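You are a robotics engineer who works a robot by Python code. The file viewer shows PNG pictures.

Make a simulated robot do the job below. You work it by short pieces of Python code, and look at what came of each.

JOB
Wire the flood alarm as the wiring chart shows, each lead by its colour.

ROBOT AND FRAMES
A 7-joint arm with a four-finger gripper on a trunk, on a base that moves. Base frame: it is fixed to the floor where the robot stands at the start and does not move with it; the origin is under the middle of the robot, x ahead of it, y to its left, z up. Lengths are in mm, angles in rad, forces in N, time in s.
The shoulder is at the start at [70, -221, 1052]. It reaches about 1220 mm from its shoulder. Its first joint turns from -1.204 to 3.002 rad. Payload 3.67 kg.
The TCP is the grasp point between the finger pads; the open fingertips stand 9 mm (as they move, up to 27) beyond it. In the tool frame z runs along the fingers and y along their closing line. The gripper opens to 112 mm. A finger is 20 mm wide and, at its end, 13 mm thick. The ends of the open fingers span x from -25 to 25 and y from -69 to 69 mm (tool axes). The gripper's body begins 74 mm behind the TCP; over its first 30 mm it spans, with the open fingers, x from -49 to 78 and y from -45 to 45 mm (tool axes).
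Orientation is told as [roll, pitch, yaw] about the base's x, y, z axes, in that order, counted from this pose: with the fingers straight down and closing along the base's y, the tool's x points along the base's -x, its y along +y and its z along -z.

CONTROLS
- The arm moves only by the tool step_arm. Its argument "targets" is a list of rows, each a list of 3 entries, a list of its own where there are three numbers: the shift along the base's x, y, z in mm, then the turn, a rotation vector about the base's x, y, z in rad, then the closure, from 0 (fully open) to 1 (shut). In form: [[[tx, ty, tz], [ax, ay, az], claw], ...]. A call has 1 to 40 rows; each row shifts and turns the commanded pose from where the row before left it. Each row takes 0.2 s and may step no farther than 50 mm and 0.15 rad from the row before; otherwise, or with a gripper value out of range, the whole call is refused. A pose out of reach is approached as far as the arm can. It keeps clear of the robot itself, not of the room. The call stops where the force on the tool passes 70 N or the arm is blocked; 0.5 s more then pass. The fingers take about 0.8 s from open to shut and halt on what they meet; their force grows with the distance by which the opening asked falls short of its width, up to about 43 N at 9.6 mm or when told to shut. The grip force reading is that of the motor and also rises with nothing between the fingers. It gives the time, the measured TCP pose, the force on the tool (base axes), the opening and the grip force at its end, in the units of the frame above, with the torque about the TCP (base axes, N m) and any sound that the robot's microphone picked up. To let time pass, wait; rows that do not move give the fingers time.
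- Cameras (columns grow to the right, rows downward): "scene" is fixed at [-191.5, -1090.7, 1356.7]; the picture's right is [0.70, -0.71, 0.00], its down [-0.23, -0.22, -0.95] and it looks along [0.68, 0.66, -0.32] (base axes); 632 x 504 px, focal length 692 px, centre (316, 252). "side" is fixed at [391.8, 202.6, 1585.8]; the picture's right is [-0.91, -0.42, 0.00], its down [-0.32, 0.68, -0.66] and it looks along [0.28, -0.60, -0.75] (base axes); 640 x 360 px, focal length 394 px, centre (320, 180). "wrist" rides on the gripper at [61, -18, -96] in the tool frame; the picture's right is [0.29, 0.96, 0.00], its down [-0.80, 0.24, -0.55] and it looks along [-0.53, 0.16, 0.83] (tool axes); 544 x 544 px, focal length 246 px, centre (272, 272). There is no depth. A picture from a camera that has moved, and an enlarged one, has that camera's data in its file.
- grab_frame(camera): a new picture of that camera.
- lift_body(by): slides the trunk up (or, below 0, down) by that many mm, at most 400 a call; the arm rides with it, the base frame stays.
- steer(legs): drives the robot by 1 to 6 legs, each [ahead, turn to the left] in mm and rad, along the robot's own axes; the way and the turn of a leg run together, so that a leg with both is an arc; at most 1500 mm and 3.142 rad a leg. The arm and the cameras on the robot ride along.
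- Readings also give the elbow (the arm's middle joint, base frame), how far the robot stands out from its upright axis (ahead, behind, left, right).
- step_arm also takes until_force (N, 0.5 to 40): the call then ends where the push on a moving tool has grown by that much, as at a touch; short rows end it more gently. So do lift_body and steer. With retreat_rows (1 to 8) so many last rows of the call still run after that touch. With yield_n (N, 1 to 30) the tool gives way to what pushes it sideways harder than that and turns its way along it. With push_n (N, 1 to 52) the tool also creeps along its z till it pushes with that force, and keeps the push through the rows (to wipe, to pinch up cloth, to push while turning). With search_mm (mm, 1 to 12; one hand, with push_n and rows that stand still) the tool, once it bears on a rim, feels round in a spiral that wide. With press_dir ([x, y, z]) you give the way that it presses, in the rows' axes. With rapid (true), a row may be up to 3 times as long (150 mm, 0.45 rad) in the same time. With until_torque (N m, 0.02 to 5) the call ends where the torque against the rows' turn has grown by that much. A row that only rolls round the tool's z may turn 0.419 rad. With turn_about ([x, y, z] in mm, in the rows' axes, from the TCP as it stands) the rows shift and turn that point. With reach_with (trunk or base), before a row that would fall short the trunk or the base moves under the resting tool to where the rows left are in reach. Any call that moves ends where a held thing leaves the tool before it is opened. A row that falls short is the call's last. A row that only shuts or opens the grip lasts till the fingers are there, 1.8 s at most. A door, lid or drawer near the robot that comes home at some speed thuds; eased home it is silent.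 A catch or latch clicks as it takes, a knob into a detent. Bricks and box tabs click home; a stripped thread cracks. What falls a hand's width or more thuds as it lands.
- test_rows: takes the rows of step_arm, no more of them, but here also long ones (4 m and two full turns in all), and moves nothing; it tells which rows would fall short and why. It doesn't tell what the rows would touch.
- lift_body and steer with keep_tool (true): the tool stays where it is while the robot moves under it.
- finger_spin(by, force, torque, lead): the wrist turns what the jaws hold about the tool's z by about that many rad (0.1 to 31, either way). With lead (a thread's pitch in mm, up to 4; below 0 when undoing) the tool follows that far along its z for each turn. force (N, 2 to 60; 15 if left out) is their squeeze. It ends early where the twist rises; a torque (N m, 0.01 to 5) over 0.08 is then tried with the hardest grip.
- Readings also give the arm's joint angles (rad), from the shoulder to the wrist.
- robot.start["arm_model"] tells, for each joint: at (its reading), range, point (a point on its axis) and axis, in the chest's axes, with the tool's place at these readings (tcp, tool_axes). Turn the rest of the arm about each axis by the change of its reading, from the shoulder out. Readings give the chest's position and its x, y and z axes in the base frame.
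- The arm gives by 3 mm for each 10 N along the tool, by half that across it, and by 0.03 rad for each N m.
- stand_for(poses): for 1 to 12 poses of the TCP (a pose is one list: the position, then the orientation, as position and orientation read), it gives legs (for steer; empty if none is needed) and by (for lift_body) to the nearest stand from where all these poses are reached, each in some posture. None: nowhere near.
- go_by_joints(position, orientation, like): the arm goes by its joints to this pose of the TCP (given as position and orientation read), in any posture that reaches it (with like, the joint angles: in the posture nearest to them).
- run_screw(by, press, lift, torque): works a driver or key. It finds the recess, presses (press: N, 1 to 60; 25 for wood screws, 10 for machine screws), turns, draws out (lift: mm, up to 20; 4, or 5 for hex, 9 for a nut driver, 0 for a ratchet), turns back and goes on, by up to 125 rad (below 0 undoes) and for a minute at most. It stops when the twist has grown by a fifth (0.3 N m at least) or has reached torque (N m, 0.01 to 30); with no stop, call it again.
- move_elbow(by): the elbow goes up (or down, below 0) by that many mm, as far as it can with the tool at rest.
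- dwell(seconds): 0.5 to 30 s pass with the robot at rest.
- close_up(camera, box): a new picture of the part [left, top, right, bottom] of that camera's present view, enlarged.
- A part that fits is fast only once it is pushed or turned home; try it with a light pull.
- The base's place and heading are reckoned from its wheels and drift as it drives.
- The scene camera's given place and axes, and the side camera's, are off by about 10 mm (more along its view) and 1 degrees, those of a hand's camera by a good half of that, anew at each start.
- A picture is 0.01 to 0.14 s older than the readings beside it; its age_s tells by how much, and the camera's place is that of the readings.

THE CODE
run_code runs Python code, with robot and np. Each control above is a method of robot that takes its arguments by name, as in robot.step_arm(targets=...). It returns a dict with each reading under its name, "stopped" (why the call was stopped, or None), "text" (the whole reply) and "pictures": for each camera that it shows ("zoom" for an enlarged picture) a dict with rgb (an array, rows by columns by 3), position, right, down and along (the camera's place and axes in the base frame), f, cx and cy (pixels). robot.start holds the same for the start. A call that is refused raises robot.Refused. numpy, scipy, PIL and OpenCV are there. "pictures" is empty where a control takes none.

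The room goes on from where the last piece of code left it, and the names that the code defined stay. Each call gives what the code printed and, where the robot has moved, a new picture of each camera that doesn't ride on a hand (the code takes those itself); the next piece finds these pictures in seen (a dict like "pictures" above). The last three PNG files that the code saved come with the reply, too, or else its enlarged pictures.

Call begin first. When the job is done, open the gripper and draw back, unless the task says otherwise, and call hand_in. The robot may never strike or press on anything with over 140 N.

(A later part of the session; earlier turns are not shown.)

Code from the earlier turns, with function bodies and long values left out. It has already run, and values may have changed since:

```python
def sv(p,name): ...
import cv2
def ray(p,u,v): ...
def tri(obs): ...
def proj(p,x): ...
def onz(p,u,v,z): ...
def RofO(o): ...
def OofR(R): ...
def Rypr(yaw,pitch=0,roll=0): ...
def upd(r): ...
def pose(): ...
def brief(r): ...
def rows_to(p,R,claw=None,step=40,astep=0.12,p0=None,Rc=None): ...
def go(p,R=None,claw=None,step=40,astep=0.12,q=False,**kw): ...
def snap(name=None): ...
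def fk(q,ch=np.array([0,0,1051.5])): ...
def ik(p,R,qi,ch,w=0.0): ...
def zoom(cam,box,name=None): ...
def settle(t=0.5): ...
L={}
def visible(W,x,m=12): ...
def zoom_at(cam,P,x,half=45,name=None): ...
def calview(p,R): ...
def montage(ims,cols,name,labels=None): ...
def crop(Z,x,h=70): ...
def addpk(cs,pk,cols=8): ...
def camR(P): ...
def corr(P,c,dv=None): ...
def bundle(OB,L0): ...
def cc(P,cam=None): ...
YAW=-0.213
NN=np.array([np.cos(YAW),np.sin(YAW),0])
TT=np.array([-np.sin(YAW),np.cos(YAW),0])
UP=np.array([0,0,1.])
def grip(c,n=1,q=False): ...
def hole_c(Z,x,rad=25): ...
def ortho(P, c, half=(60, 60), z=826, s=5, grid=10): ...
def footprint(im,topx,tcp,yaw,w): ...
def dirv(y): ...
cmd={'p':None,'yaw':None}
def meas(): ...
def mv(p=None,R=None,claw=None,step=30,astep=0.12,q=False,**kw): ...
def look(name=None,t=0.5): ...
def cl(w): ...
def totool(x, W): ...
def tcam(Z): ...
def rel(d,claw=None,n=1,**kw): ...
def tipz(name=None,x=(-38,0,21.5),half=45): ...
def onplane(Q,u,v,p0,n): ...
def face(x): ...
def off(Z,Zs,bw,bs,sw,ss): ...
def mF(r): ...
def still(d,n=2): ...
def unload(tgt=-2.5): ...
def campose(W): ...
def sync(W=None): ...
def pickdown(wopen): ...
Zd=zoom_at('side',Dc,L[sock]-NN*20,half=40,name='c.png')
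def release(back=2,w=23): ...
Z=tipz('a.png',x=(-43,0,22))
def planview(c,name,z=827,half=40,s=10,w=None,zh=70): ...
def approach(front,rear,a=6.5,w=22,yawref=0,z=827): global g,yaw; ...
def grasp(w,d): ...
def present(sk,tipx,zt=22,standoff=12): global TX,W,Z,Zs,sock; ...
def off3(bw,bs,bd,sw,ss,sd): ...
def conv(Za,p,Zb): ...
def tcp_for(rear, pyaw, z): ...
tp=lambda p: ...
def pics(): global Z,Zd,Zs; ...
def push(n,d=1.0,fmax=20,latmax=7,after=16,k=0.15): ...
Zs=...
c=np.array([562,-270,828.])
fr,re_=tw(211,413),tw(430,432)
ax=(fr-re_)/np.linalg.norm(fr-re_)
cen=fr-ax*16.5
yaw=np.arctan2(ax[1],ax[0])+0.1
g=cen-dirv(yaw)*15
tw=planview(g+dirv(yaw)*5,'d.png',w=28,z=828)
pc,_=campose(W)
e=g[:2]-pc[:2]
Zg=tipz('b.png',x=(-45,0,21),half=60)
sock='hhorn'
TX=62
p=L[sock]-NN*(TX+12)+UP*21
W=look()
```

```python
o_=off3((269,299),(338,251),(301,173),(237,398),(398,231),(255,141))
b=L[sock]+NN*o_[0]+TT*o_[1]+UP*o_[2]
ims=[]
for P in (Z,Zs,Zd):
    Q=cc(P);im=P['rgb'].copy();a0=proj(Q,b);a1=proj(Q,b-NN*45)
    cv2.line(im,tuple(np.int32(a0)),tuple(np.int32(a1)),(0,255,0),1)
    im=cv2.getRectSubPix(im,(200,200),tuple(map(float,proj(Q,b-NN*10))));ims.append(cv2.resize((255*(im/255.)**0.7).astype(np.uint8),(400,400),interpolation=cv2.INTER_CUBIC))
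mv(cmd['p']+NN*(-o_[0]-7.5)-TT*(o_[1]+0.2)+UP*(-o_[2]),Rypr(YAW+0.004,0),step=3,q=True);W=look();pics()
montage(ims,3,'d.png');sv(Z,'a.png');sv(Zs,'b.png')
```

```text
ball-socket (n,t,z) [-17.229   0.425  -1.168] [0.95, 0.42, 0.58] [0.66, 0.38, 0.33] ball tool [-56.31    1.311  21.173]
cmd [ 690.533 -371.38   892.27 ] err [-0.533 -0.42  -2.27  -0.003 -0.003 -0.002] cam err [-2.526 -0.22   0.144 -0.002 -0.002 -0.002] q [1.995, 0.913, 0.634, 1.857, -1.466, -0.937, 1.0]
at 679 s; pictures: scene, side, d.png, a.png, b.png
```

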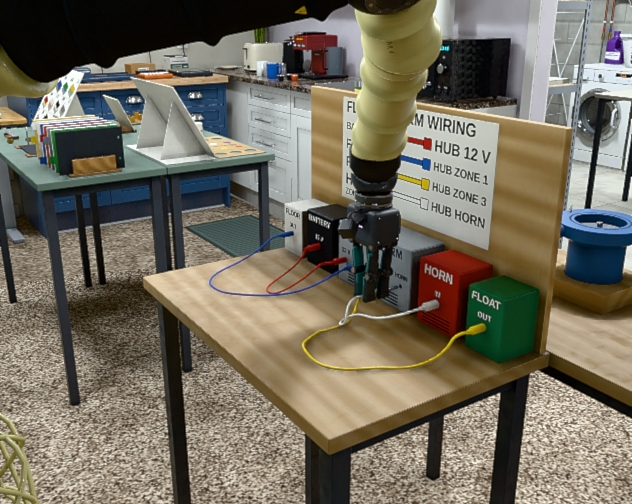

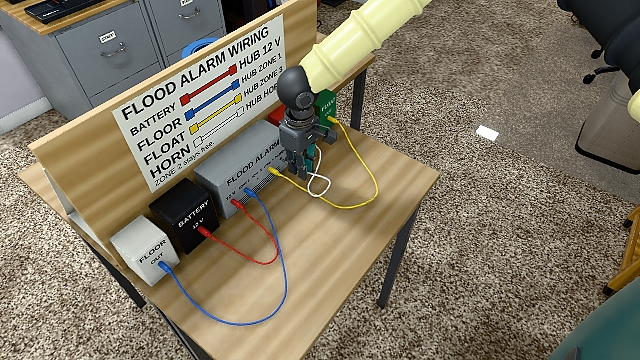

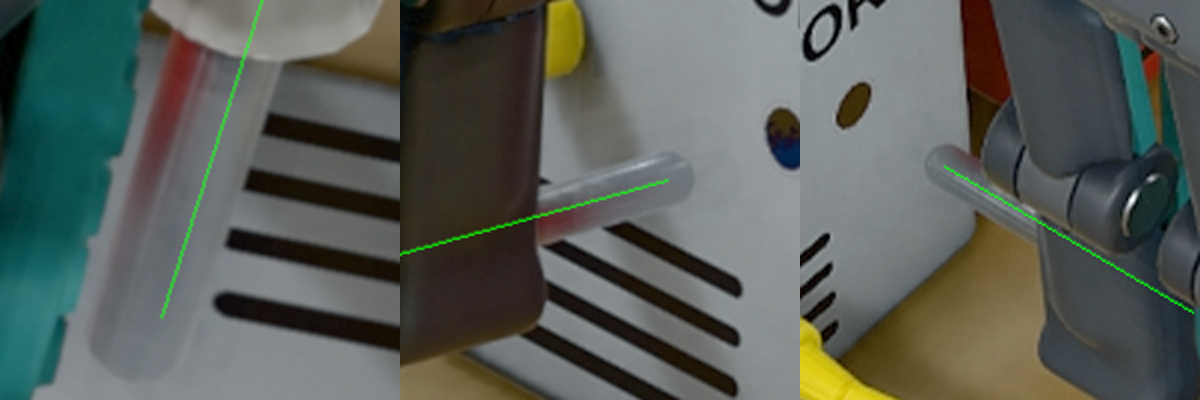

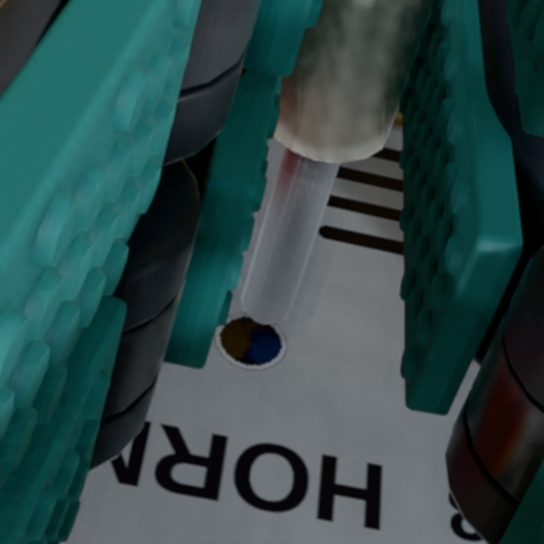

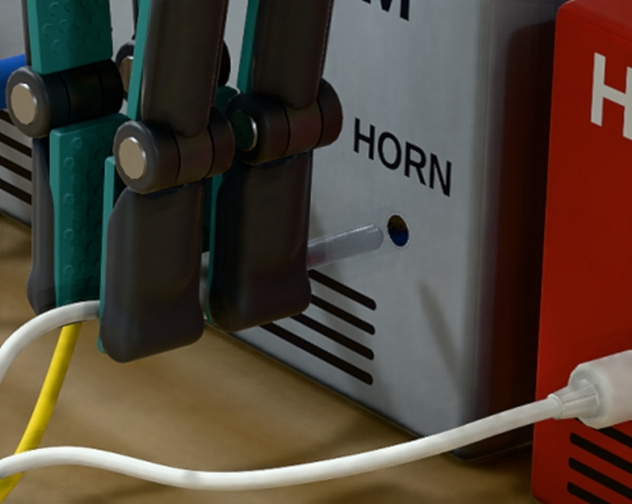

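```python
o_=off3((269,299),(371,237),None,(251,342),(398,231),None)
rel(NN*1-TT*o_[1]*0.8-UP*o_[2]*0.8)
push(18,fmax=7)
W=look();pics()
```

```text
ball-socket (n,t,z) [-7.729  0.449  0.032] [0.03, 0.03] [0.09, 0.09] ball tool [-58.148   0.885  21.823]
t 680.0 pos [689.6, -372.4, 891.2] ori [-0.002, -0.003, -0.211] F [-0.3, 1.0, 0.5] M [-0.01, 0.0, -0.03] w 14.1 gf 38.2 stop None
0 gap 63.6 [-218.931  890.9  ] F [-0.023  0.343  0.16 ] M [0.0, -0.02, 0.02] w 14.1  
1 gap 63.1 [-217.904  890.4  ] F [ 0.232  0.061 -0.49 ] M [-0.01, 0.03, 0.02] w 14.1  
2 gap 61.5 [-218.075  891.3  ] F [ 0.003 -0.061 -0.71 ] M [0.02, 0.01, 0.01] w 14.1  
3 gap 61.3 [-216.797  890.9  ] F [-0.067  0.026  0.07 ] M [-0.01, -0.03, 0.02] w 14.1  
4 gap 59.1 [-216.527  890.9  ] F [ 0.187 -0.011 -0.01 ] M [0.03, 0.01, -0.03] w 14.1  
5 gap 58.8 [-216.464  891.5  ] F [ 0.161  0.106 -0.28 ] M [0.02, -0.01, 0.02] w 14.1  
6 gap 59.0 [-217.623  890.2  ] F [ 0.402  0.271 -0.12 ] M [0.01, 0.02, 0.0] w 14.1  
7 gap 57.6 [-215.896  891.7  ] F [0.068 0.066 0.41 ] M [0.05, -0.05, -0.02] w 14.1  
8 gap 55.8 [-216.828  890.7  ] F [-0.292 -0.258  0.42 ] M [-0.01, -0.01, -0.01] w 14.1  
9 gap 55.3 [-216.625  891.7  ] F [-0.679 -0.126 -0.73 ] M [-0.02, -0.02, -0.01] w 14.1  
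10 gap 53.9 [-216.622  890.1  ] F [0.377 0.102 0.62 ] M [0.0, -0.07, -0.02] w 14.1  
11 gap 51.5 [-217.036  891.8  ] F [-0.121 -0.814 -0.16 ] M [0.0, 0.03, 0.02] w 14.1  
12 gap 51.5 [-215.095  890.8  ] F [-0.331 -1.023 -0.71 ] M [-0.01, 0.09, -0.05] w 14.1  
13 gap 51.0 [-216.107  891.7  ] F [-0.734 -0.957 -0.16 ] M [-0.03, 0.03, -0.11] w 14.1  
14 gap 49.0 [-217.409  891.1  ] F [-2.437 -0.844 -0.88 ] M [0.01, 0.09, -0.01] w 14.1  
15 gap 48.9 [-217.388  891.1  ] F [-2.507 -0.378 -0.83 ] M [0.02, 0.1, 0.0] w 14.1  
16 gap 47.9 [-216.666  890.1  ] F [-3.401  0.257 -1.12 ] M [0.05, 0.11, 0.03] w 14.1  
17 gap 46.2 [-218.249  891.3  ] F [-2.769 -1.059  0.31 ] M [0.0, 0.07, -0.06] w 14.1  
cmd [ 709.027 -375.747  892.245] err [-1.127 -0.553 -0.945 -0.001 -0.002 -0.007] cam err [-2.238  0.845 -0.684 -0.003  0.    -0.005] q [1.981, 0.895, 0.648, 1.808, -1.433, -0.944, 0.965]
at 693 s; pictures: scene, side, a.png, b.png, c.png
```

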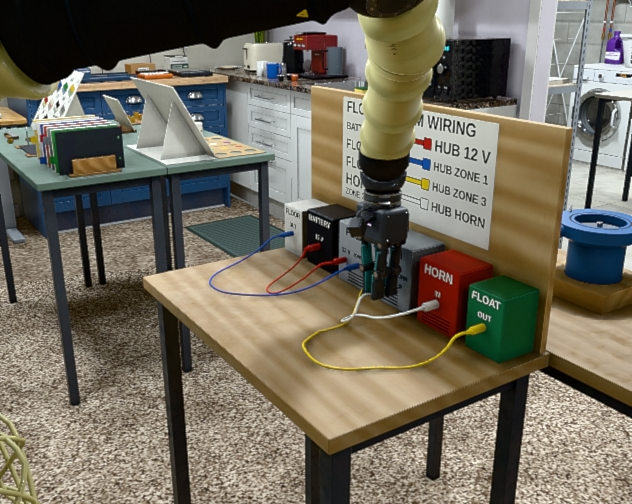

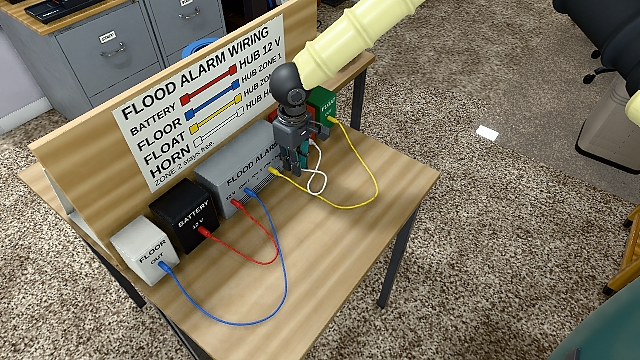

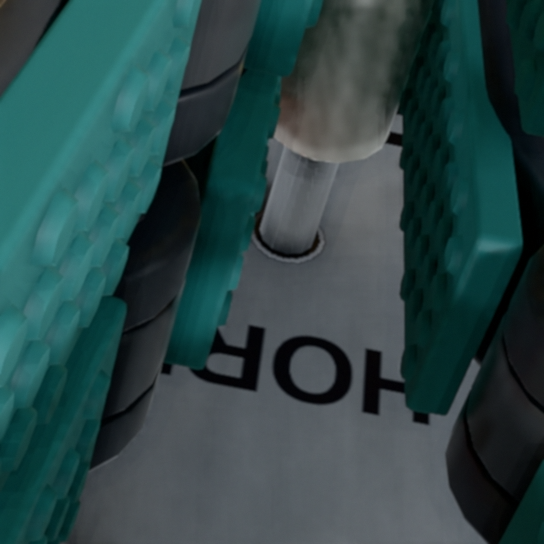

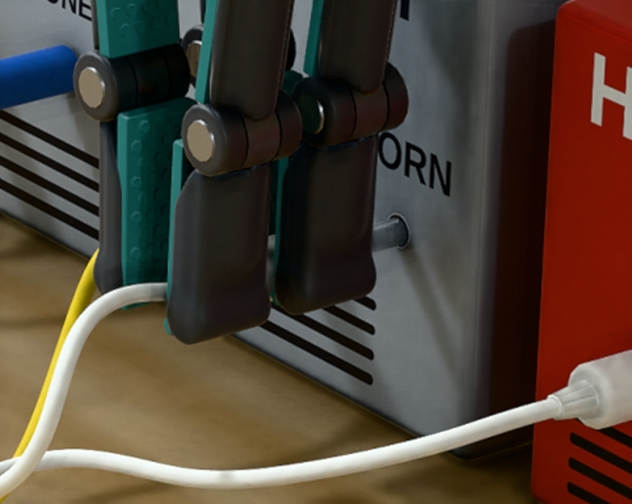

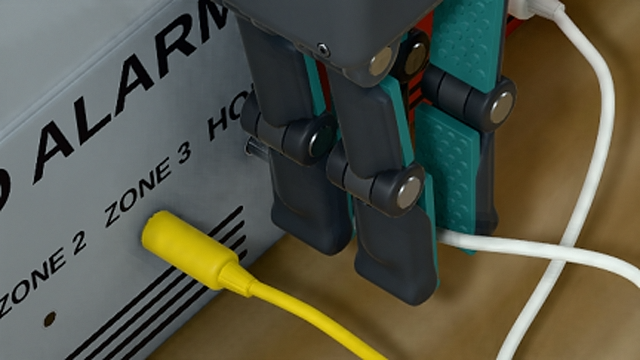

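```python
sn=push(32,fmax=22,after=15);print(sn)
if sn:
    release(2,w=24)
    mv([600,-330,1020],Rypr(YAW),q=True);grip(0.0,2);W=look('d.png')
    mv([530,-430,1230],q=True);W=look()
    zoom('scene',[270,205,390,301],'a.png');zoom('scene',[345,255,505,383],'b.png');zoom('side',[130,100,420,330],'c.png')
```

```text
0 gap 46.2 [-216.817  891.8  ] F [-2.936 -0.001 -1.08 ] M [-0.01, 0.13, 0.01] w 14.1  
1 gap 45.8 [-216.732  891.6  ] F [-2.879 -0.551  0.33 ] M [-0.04, 0.06, -0.04] w 14.1  
2 gap 44.3 [-217.121  891.4  ] F [-2.707  0.028  0.19 ] M [0.01, 0.04, -0.03] w 14.1  
3 gap 43.5 [-216.637  891.3  ] F [-3.675  0.341  0.55 ] M [0.01, 0.01, 0.01] w 14.1  
4 gap 42.8 [-217.292  891.   ] F [-5.194  0.739  0.66 ] M [0.05, 0.01, 0.04] w 14.1  
5 gap 41.8 [-216.885  892.6  ] F [-6.85   1.537  1.39 ] M [0.07, 0.11, 0.02] w 14.1  
6 gap 41.6 [-216.626  892.6  ] F [-7.481 -0.605  1.56 ] M [0.01, 0.1, -0.03] w 14.1  
7 gap 40.1 [-216.114  892.2  ] F [-9.303 -0.743  1.66 ] M [0.01, 0.14, -0.02] w 14.1  
8 gap 39.7 [-215.91  892.3 ] F [-10.504  -2.19    1.95 ] M [-0.04, 0.15, -0.11] w 14.1  
9 gap 38.4 [-216.97  891.9 ] F [-11.483  -1.542   0.53 ] M [0.01, 0.2, -0.09] w 14.1  
10 gap 38.2 [-216.927  891.8  ] F [-8.894 -1.545  0.6  ] M [0.02, 0.15, -0.08] w 14.1  
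11 gap 37.5 [-215.955  892.1  ] F [-8.758  1.042 -0.52 ] M [0.06, 0.18, 0.02] w 14.1  
12 gap 35.6 [-217.376  891.2  ] F [-8.683  1.406 -0.84 ] M [0.1, 0.25, 0.09] w 14.1  
13 gap 33.8 [-216.681  890.9  ] F [-9.641  2.191 -1.01 ] M [0.08, 0.22, 0.09] w 14.1  
14 gap 33.3 [-216.576  890.8  ] F [-8.695  0.892  0.7  ] M [0.02, 0.17, 0.02] w 14.1  
15 gap 33.5 [-216.932  892.3  ] F [-9.253  0.966  0.1  ] M [0.05, 0.11, 0.06] w 14.1  
16 gap 31.6 [-216.51  892.  ] F [-9.201  0.916 -0.95 ] M [0.06, 0.23, 0.03] w 14.1  
17 gap 30.9 [-217.283  892.   ] F [-9.357  0.923 -0.7  ] M [0.08, 0.26, 0.06] w 14.1  snap
18 gap 30.5 [-216.179  891.4  ] F [-10.764   0.005   1.53 ] M [0.03, 0.19, 0.0] w 14.1  
19 gap 30.5 [-216.179  891.4  ] F [-10.445  -0.571   1.25 ] M [0.04, 0.24, -0.05] w 14.1  
20 gap 30.4 [-216.256  891.7  ] F [-15.4     1.099  -0.3  ] M [0.1, 0.27, 0.01] w 14.1  
True
unl 3 [ 787.188 -216.179  891.4  ] [-8.022 -1.039  1.11 ] None
unl 1.4 [ 787.167 -216.082  891.4  ] [-5.329 -1.613 -0.43 ] None
unl 0.7 [ 787.167 -216.082  891.3  ] [-1.588 -2.451 -1.44 ] None
t 711.3 pos [723.6, -378.1, 892.0] ori [-0.001, 0.002, -0.216] F [-0.1, 0.5, 0.2] M [-0.03, -0.01, 0.01] w 24.1 gf 0.0 stop None
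t 713.3 pos [723.6, -377.6, 936.6] ori [-0.001, 0.002, -0.216] F [-0.2, 0.4, 0.8] M [-0.01, 0.0, 0.0] w 24.1 gf 0.2 stop None
cmd [ 683.48 -370.46  953.25] err [-0.58  -0.24  -1.55  -0.001  0.002 -0.007] cam err [-0.098  1.509  0.273 -0.002  0.003 -0.007] q [2.1, 0.948, 0.644, 1.906, -1.417, -1.031, 0.988]
t 716.9 pos [601.8, -329.3, 1018.5] ori [-0.001, -0.004, -0.205] F [0.4, -0.1, 0.1] M [0.01, 0.01, 0.01] w 112.1 gf 0.0 stop None
cmd [ 600. -330. 1020.] err [ 1.8    0.7   -1.5   -0.002 -0.004  0.008] cam err [ 0.951 -0.091 -1.33  -0.    -0.006  0.007] q [2.267, 1.028, 0.634, 2.149, -1.445, -1.127, 1.136]
cmd [ 530. -430. 1230.] err [-1.4   -0.9    0.9   -0.002 -0.004  0.007] cam err [-2.082  0.206  1.248 -0.    -0.005  0.007] q [2.71, 1.353, 0.709, 2.175, -1.258, -1.669, 0.946]
at 720 s; pictures: scene, side, a.png, b.png, c.png
```

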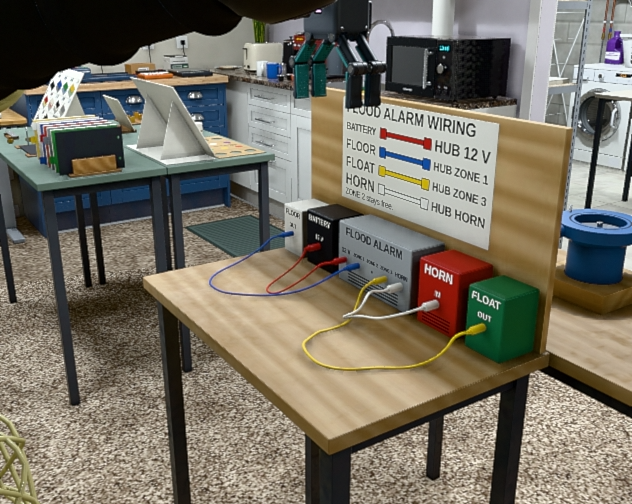

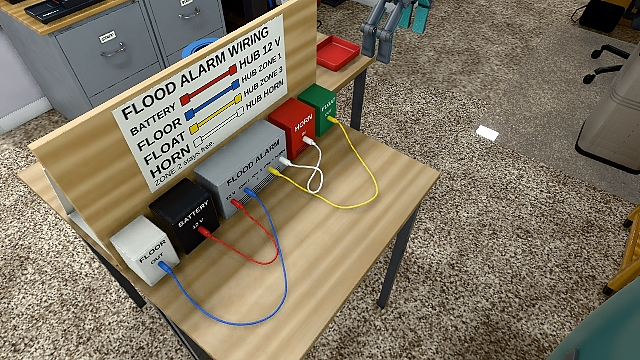

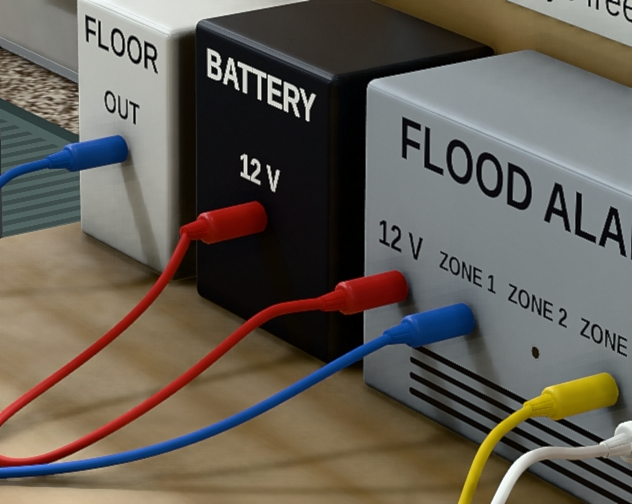

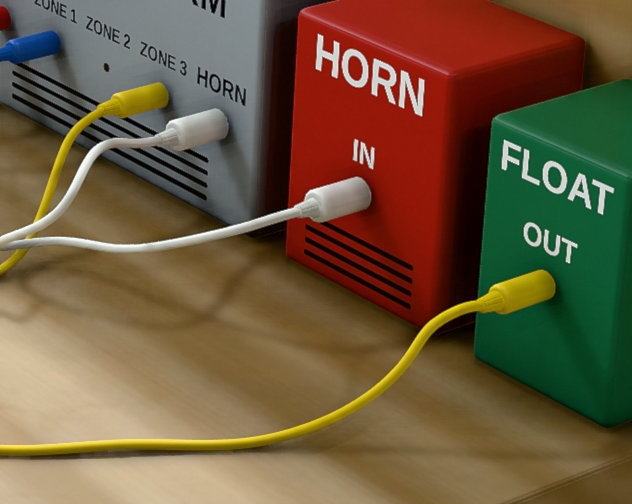

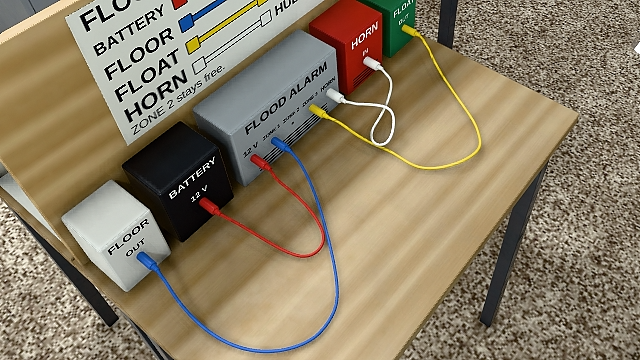

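```python
mv([600,-400,1050],Rypr(1.3),q=True);mv([600,-450,1000],Rypr(YAW+np.pi),q=True)
ims=[];lab=[]
for ks in (['float'],['horn'],['hhorn','z3'],['z1','h12'],['batt'],['floor']):
    c=np.mean([L[k] for k in ks],0)
    mv(np.r_[(c-NN*82-TT*14)[:2],985],q=True);settle();W=snap()
    for k in ks:
        Zk=zoom_at('wrist',cc(W),L[k]-NN*12,half=45);im,tp,tw=ortho(Zk,L[k]-NN*12,(25,22),z=L[k][2],s=7)
        ims.append((255*(im/255.)**0.7).astype(np.uint8));lab.append(k)
montage(ims,4,'a.png',lab)
mv([620,-150,1100],Rypr(1.3),q=True);mv([530,-430,1230],Rypr(YAW),q=True);brief(settle(3))
```

```text
t 747.2 pos [530.5, -430.2, 1229.6] ori [0.002, -0.001, -0.211] F [-0.2, -0.1, -0.1] M [0.0, 0.05, -0.01] w 112.1 gf 0.1 stop None
at 747 s; pictures: scene, side, a.png
```

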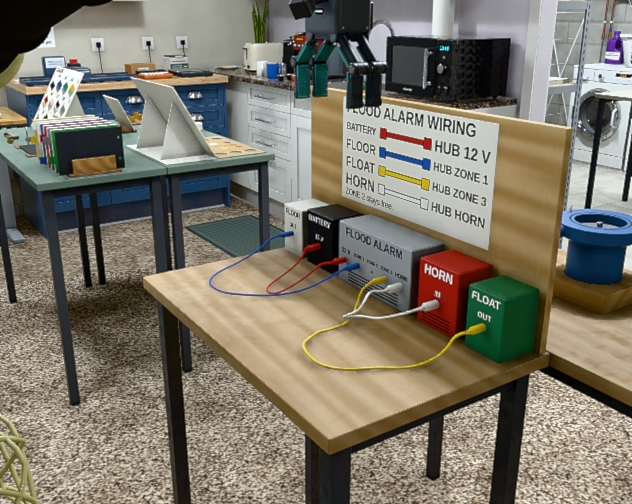

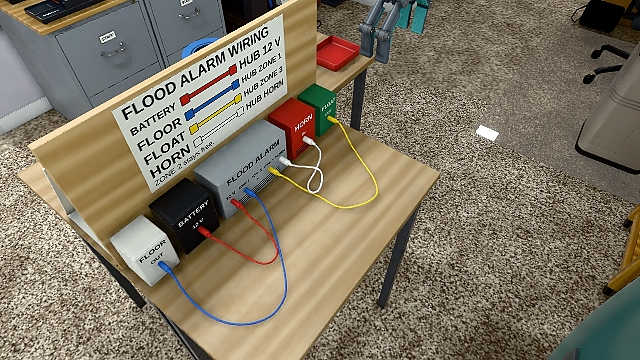

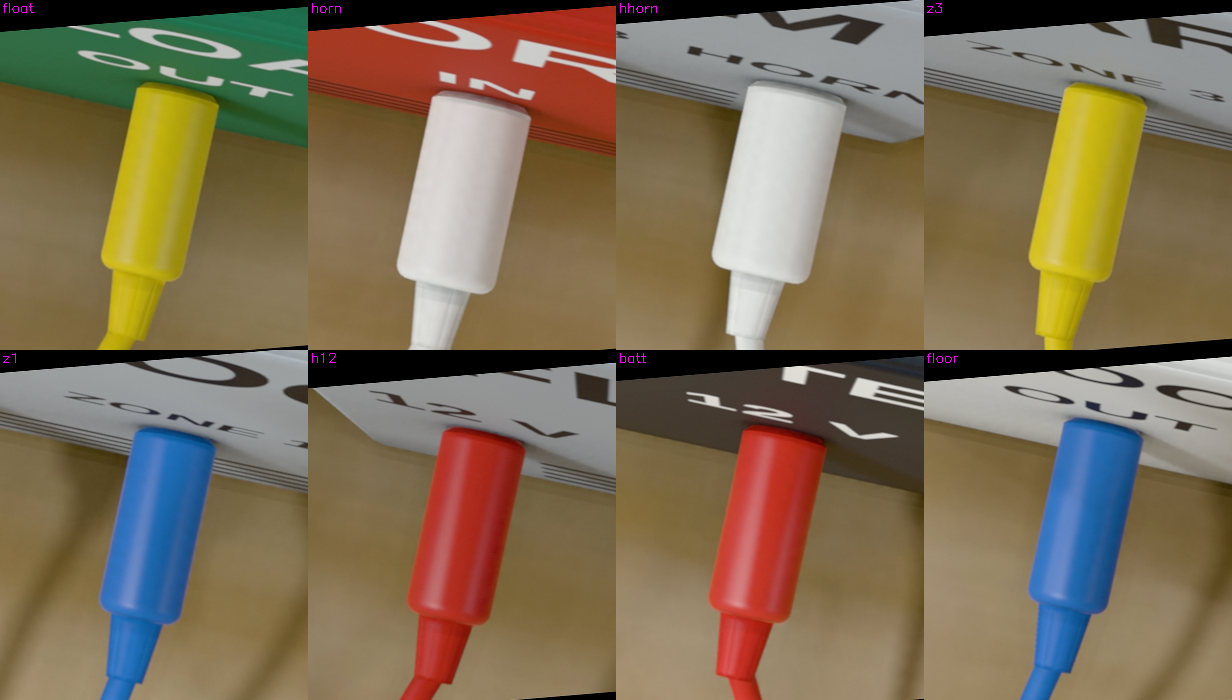

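Request:
hand_in()

```text
Handed in.
```

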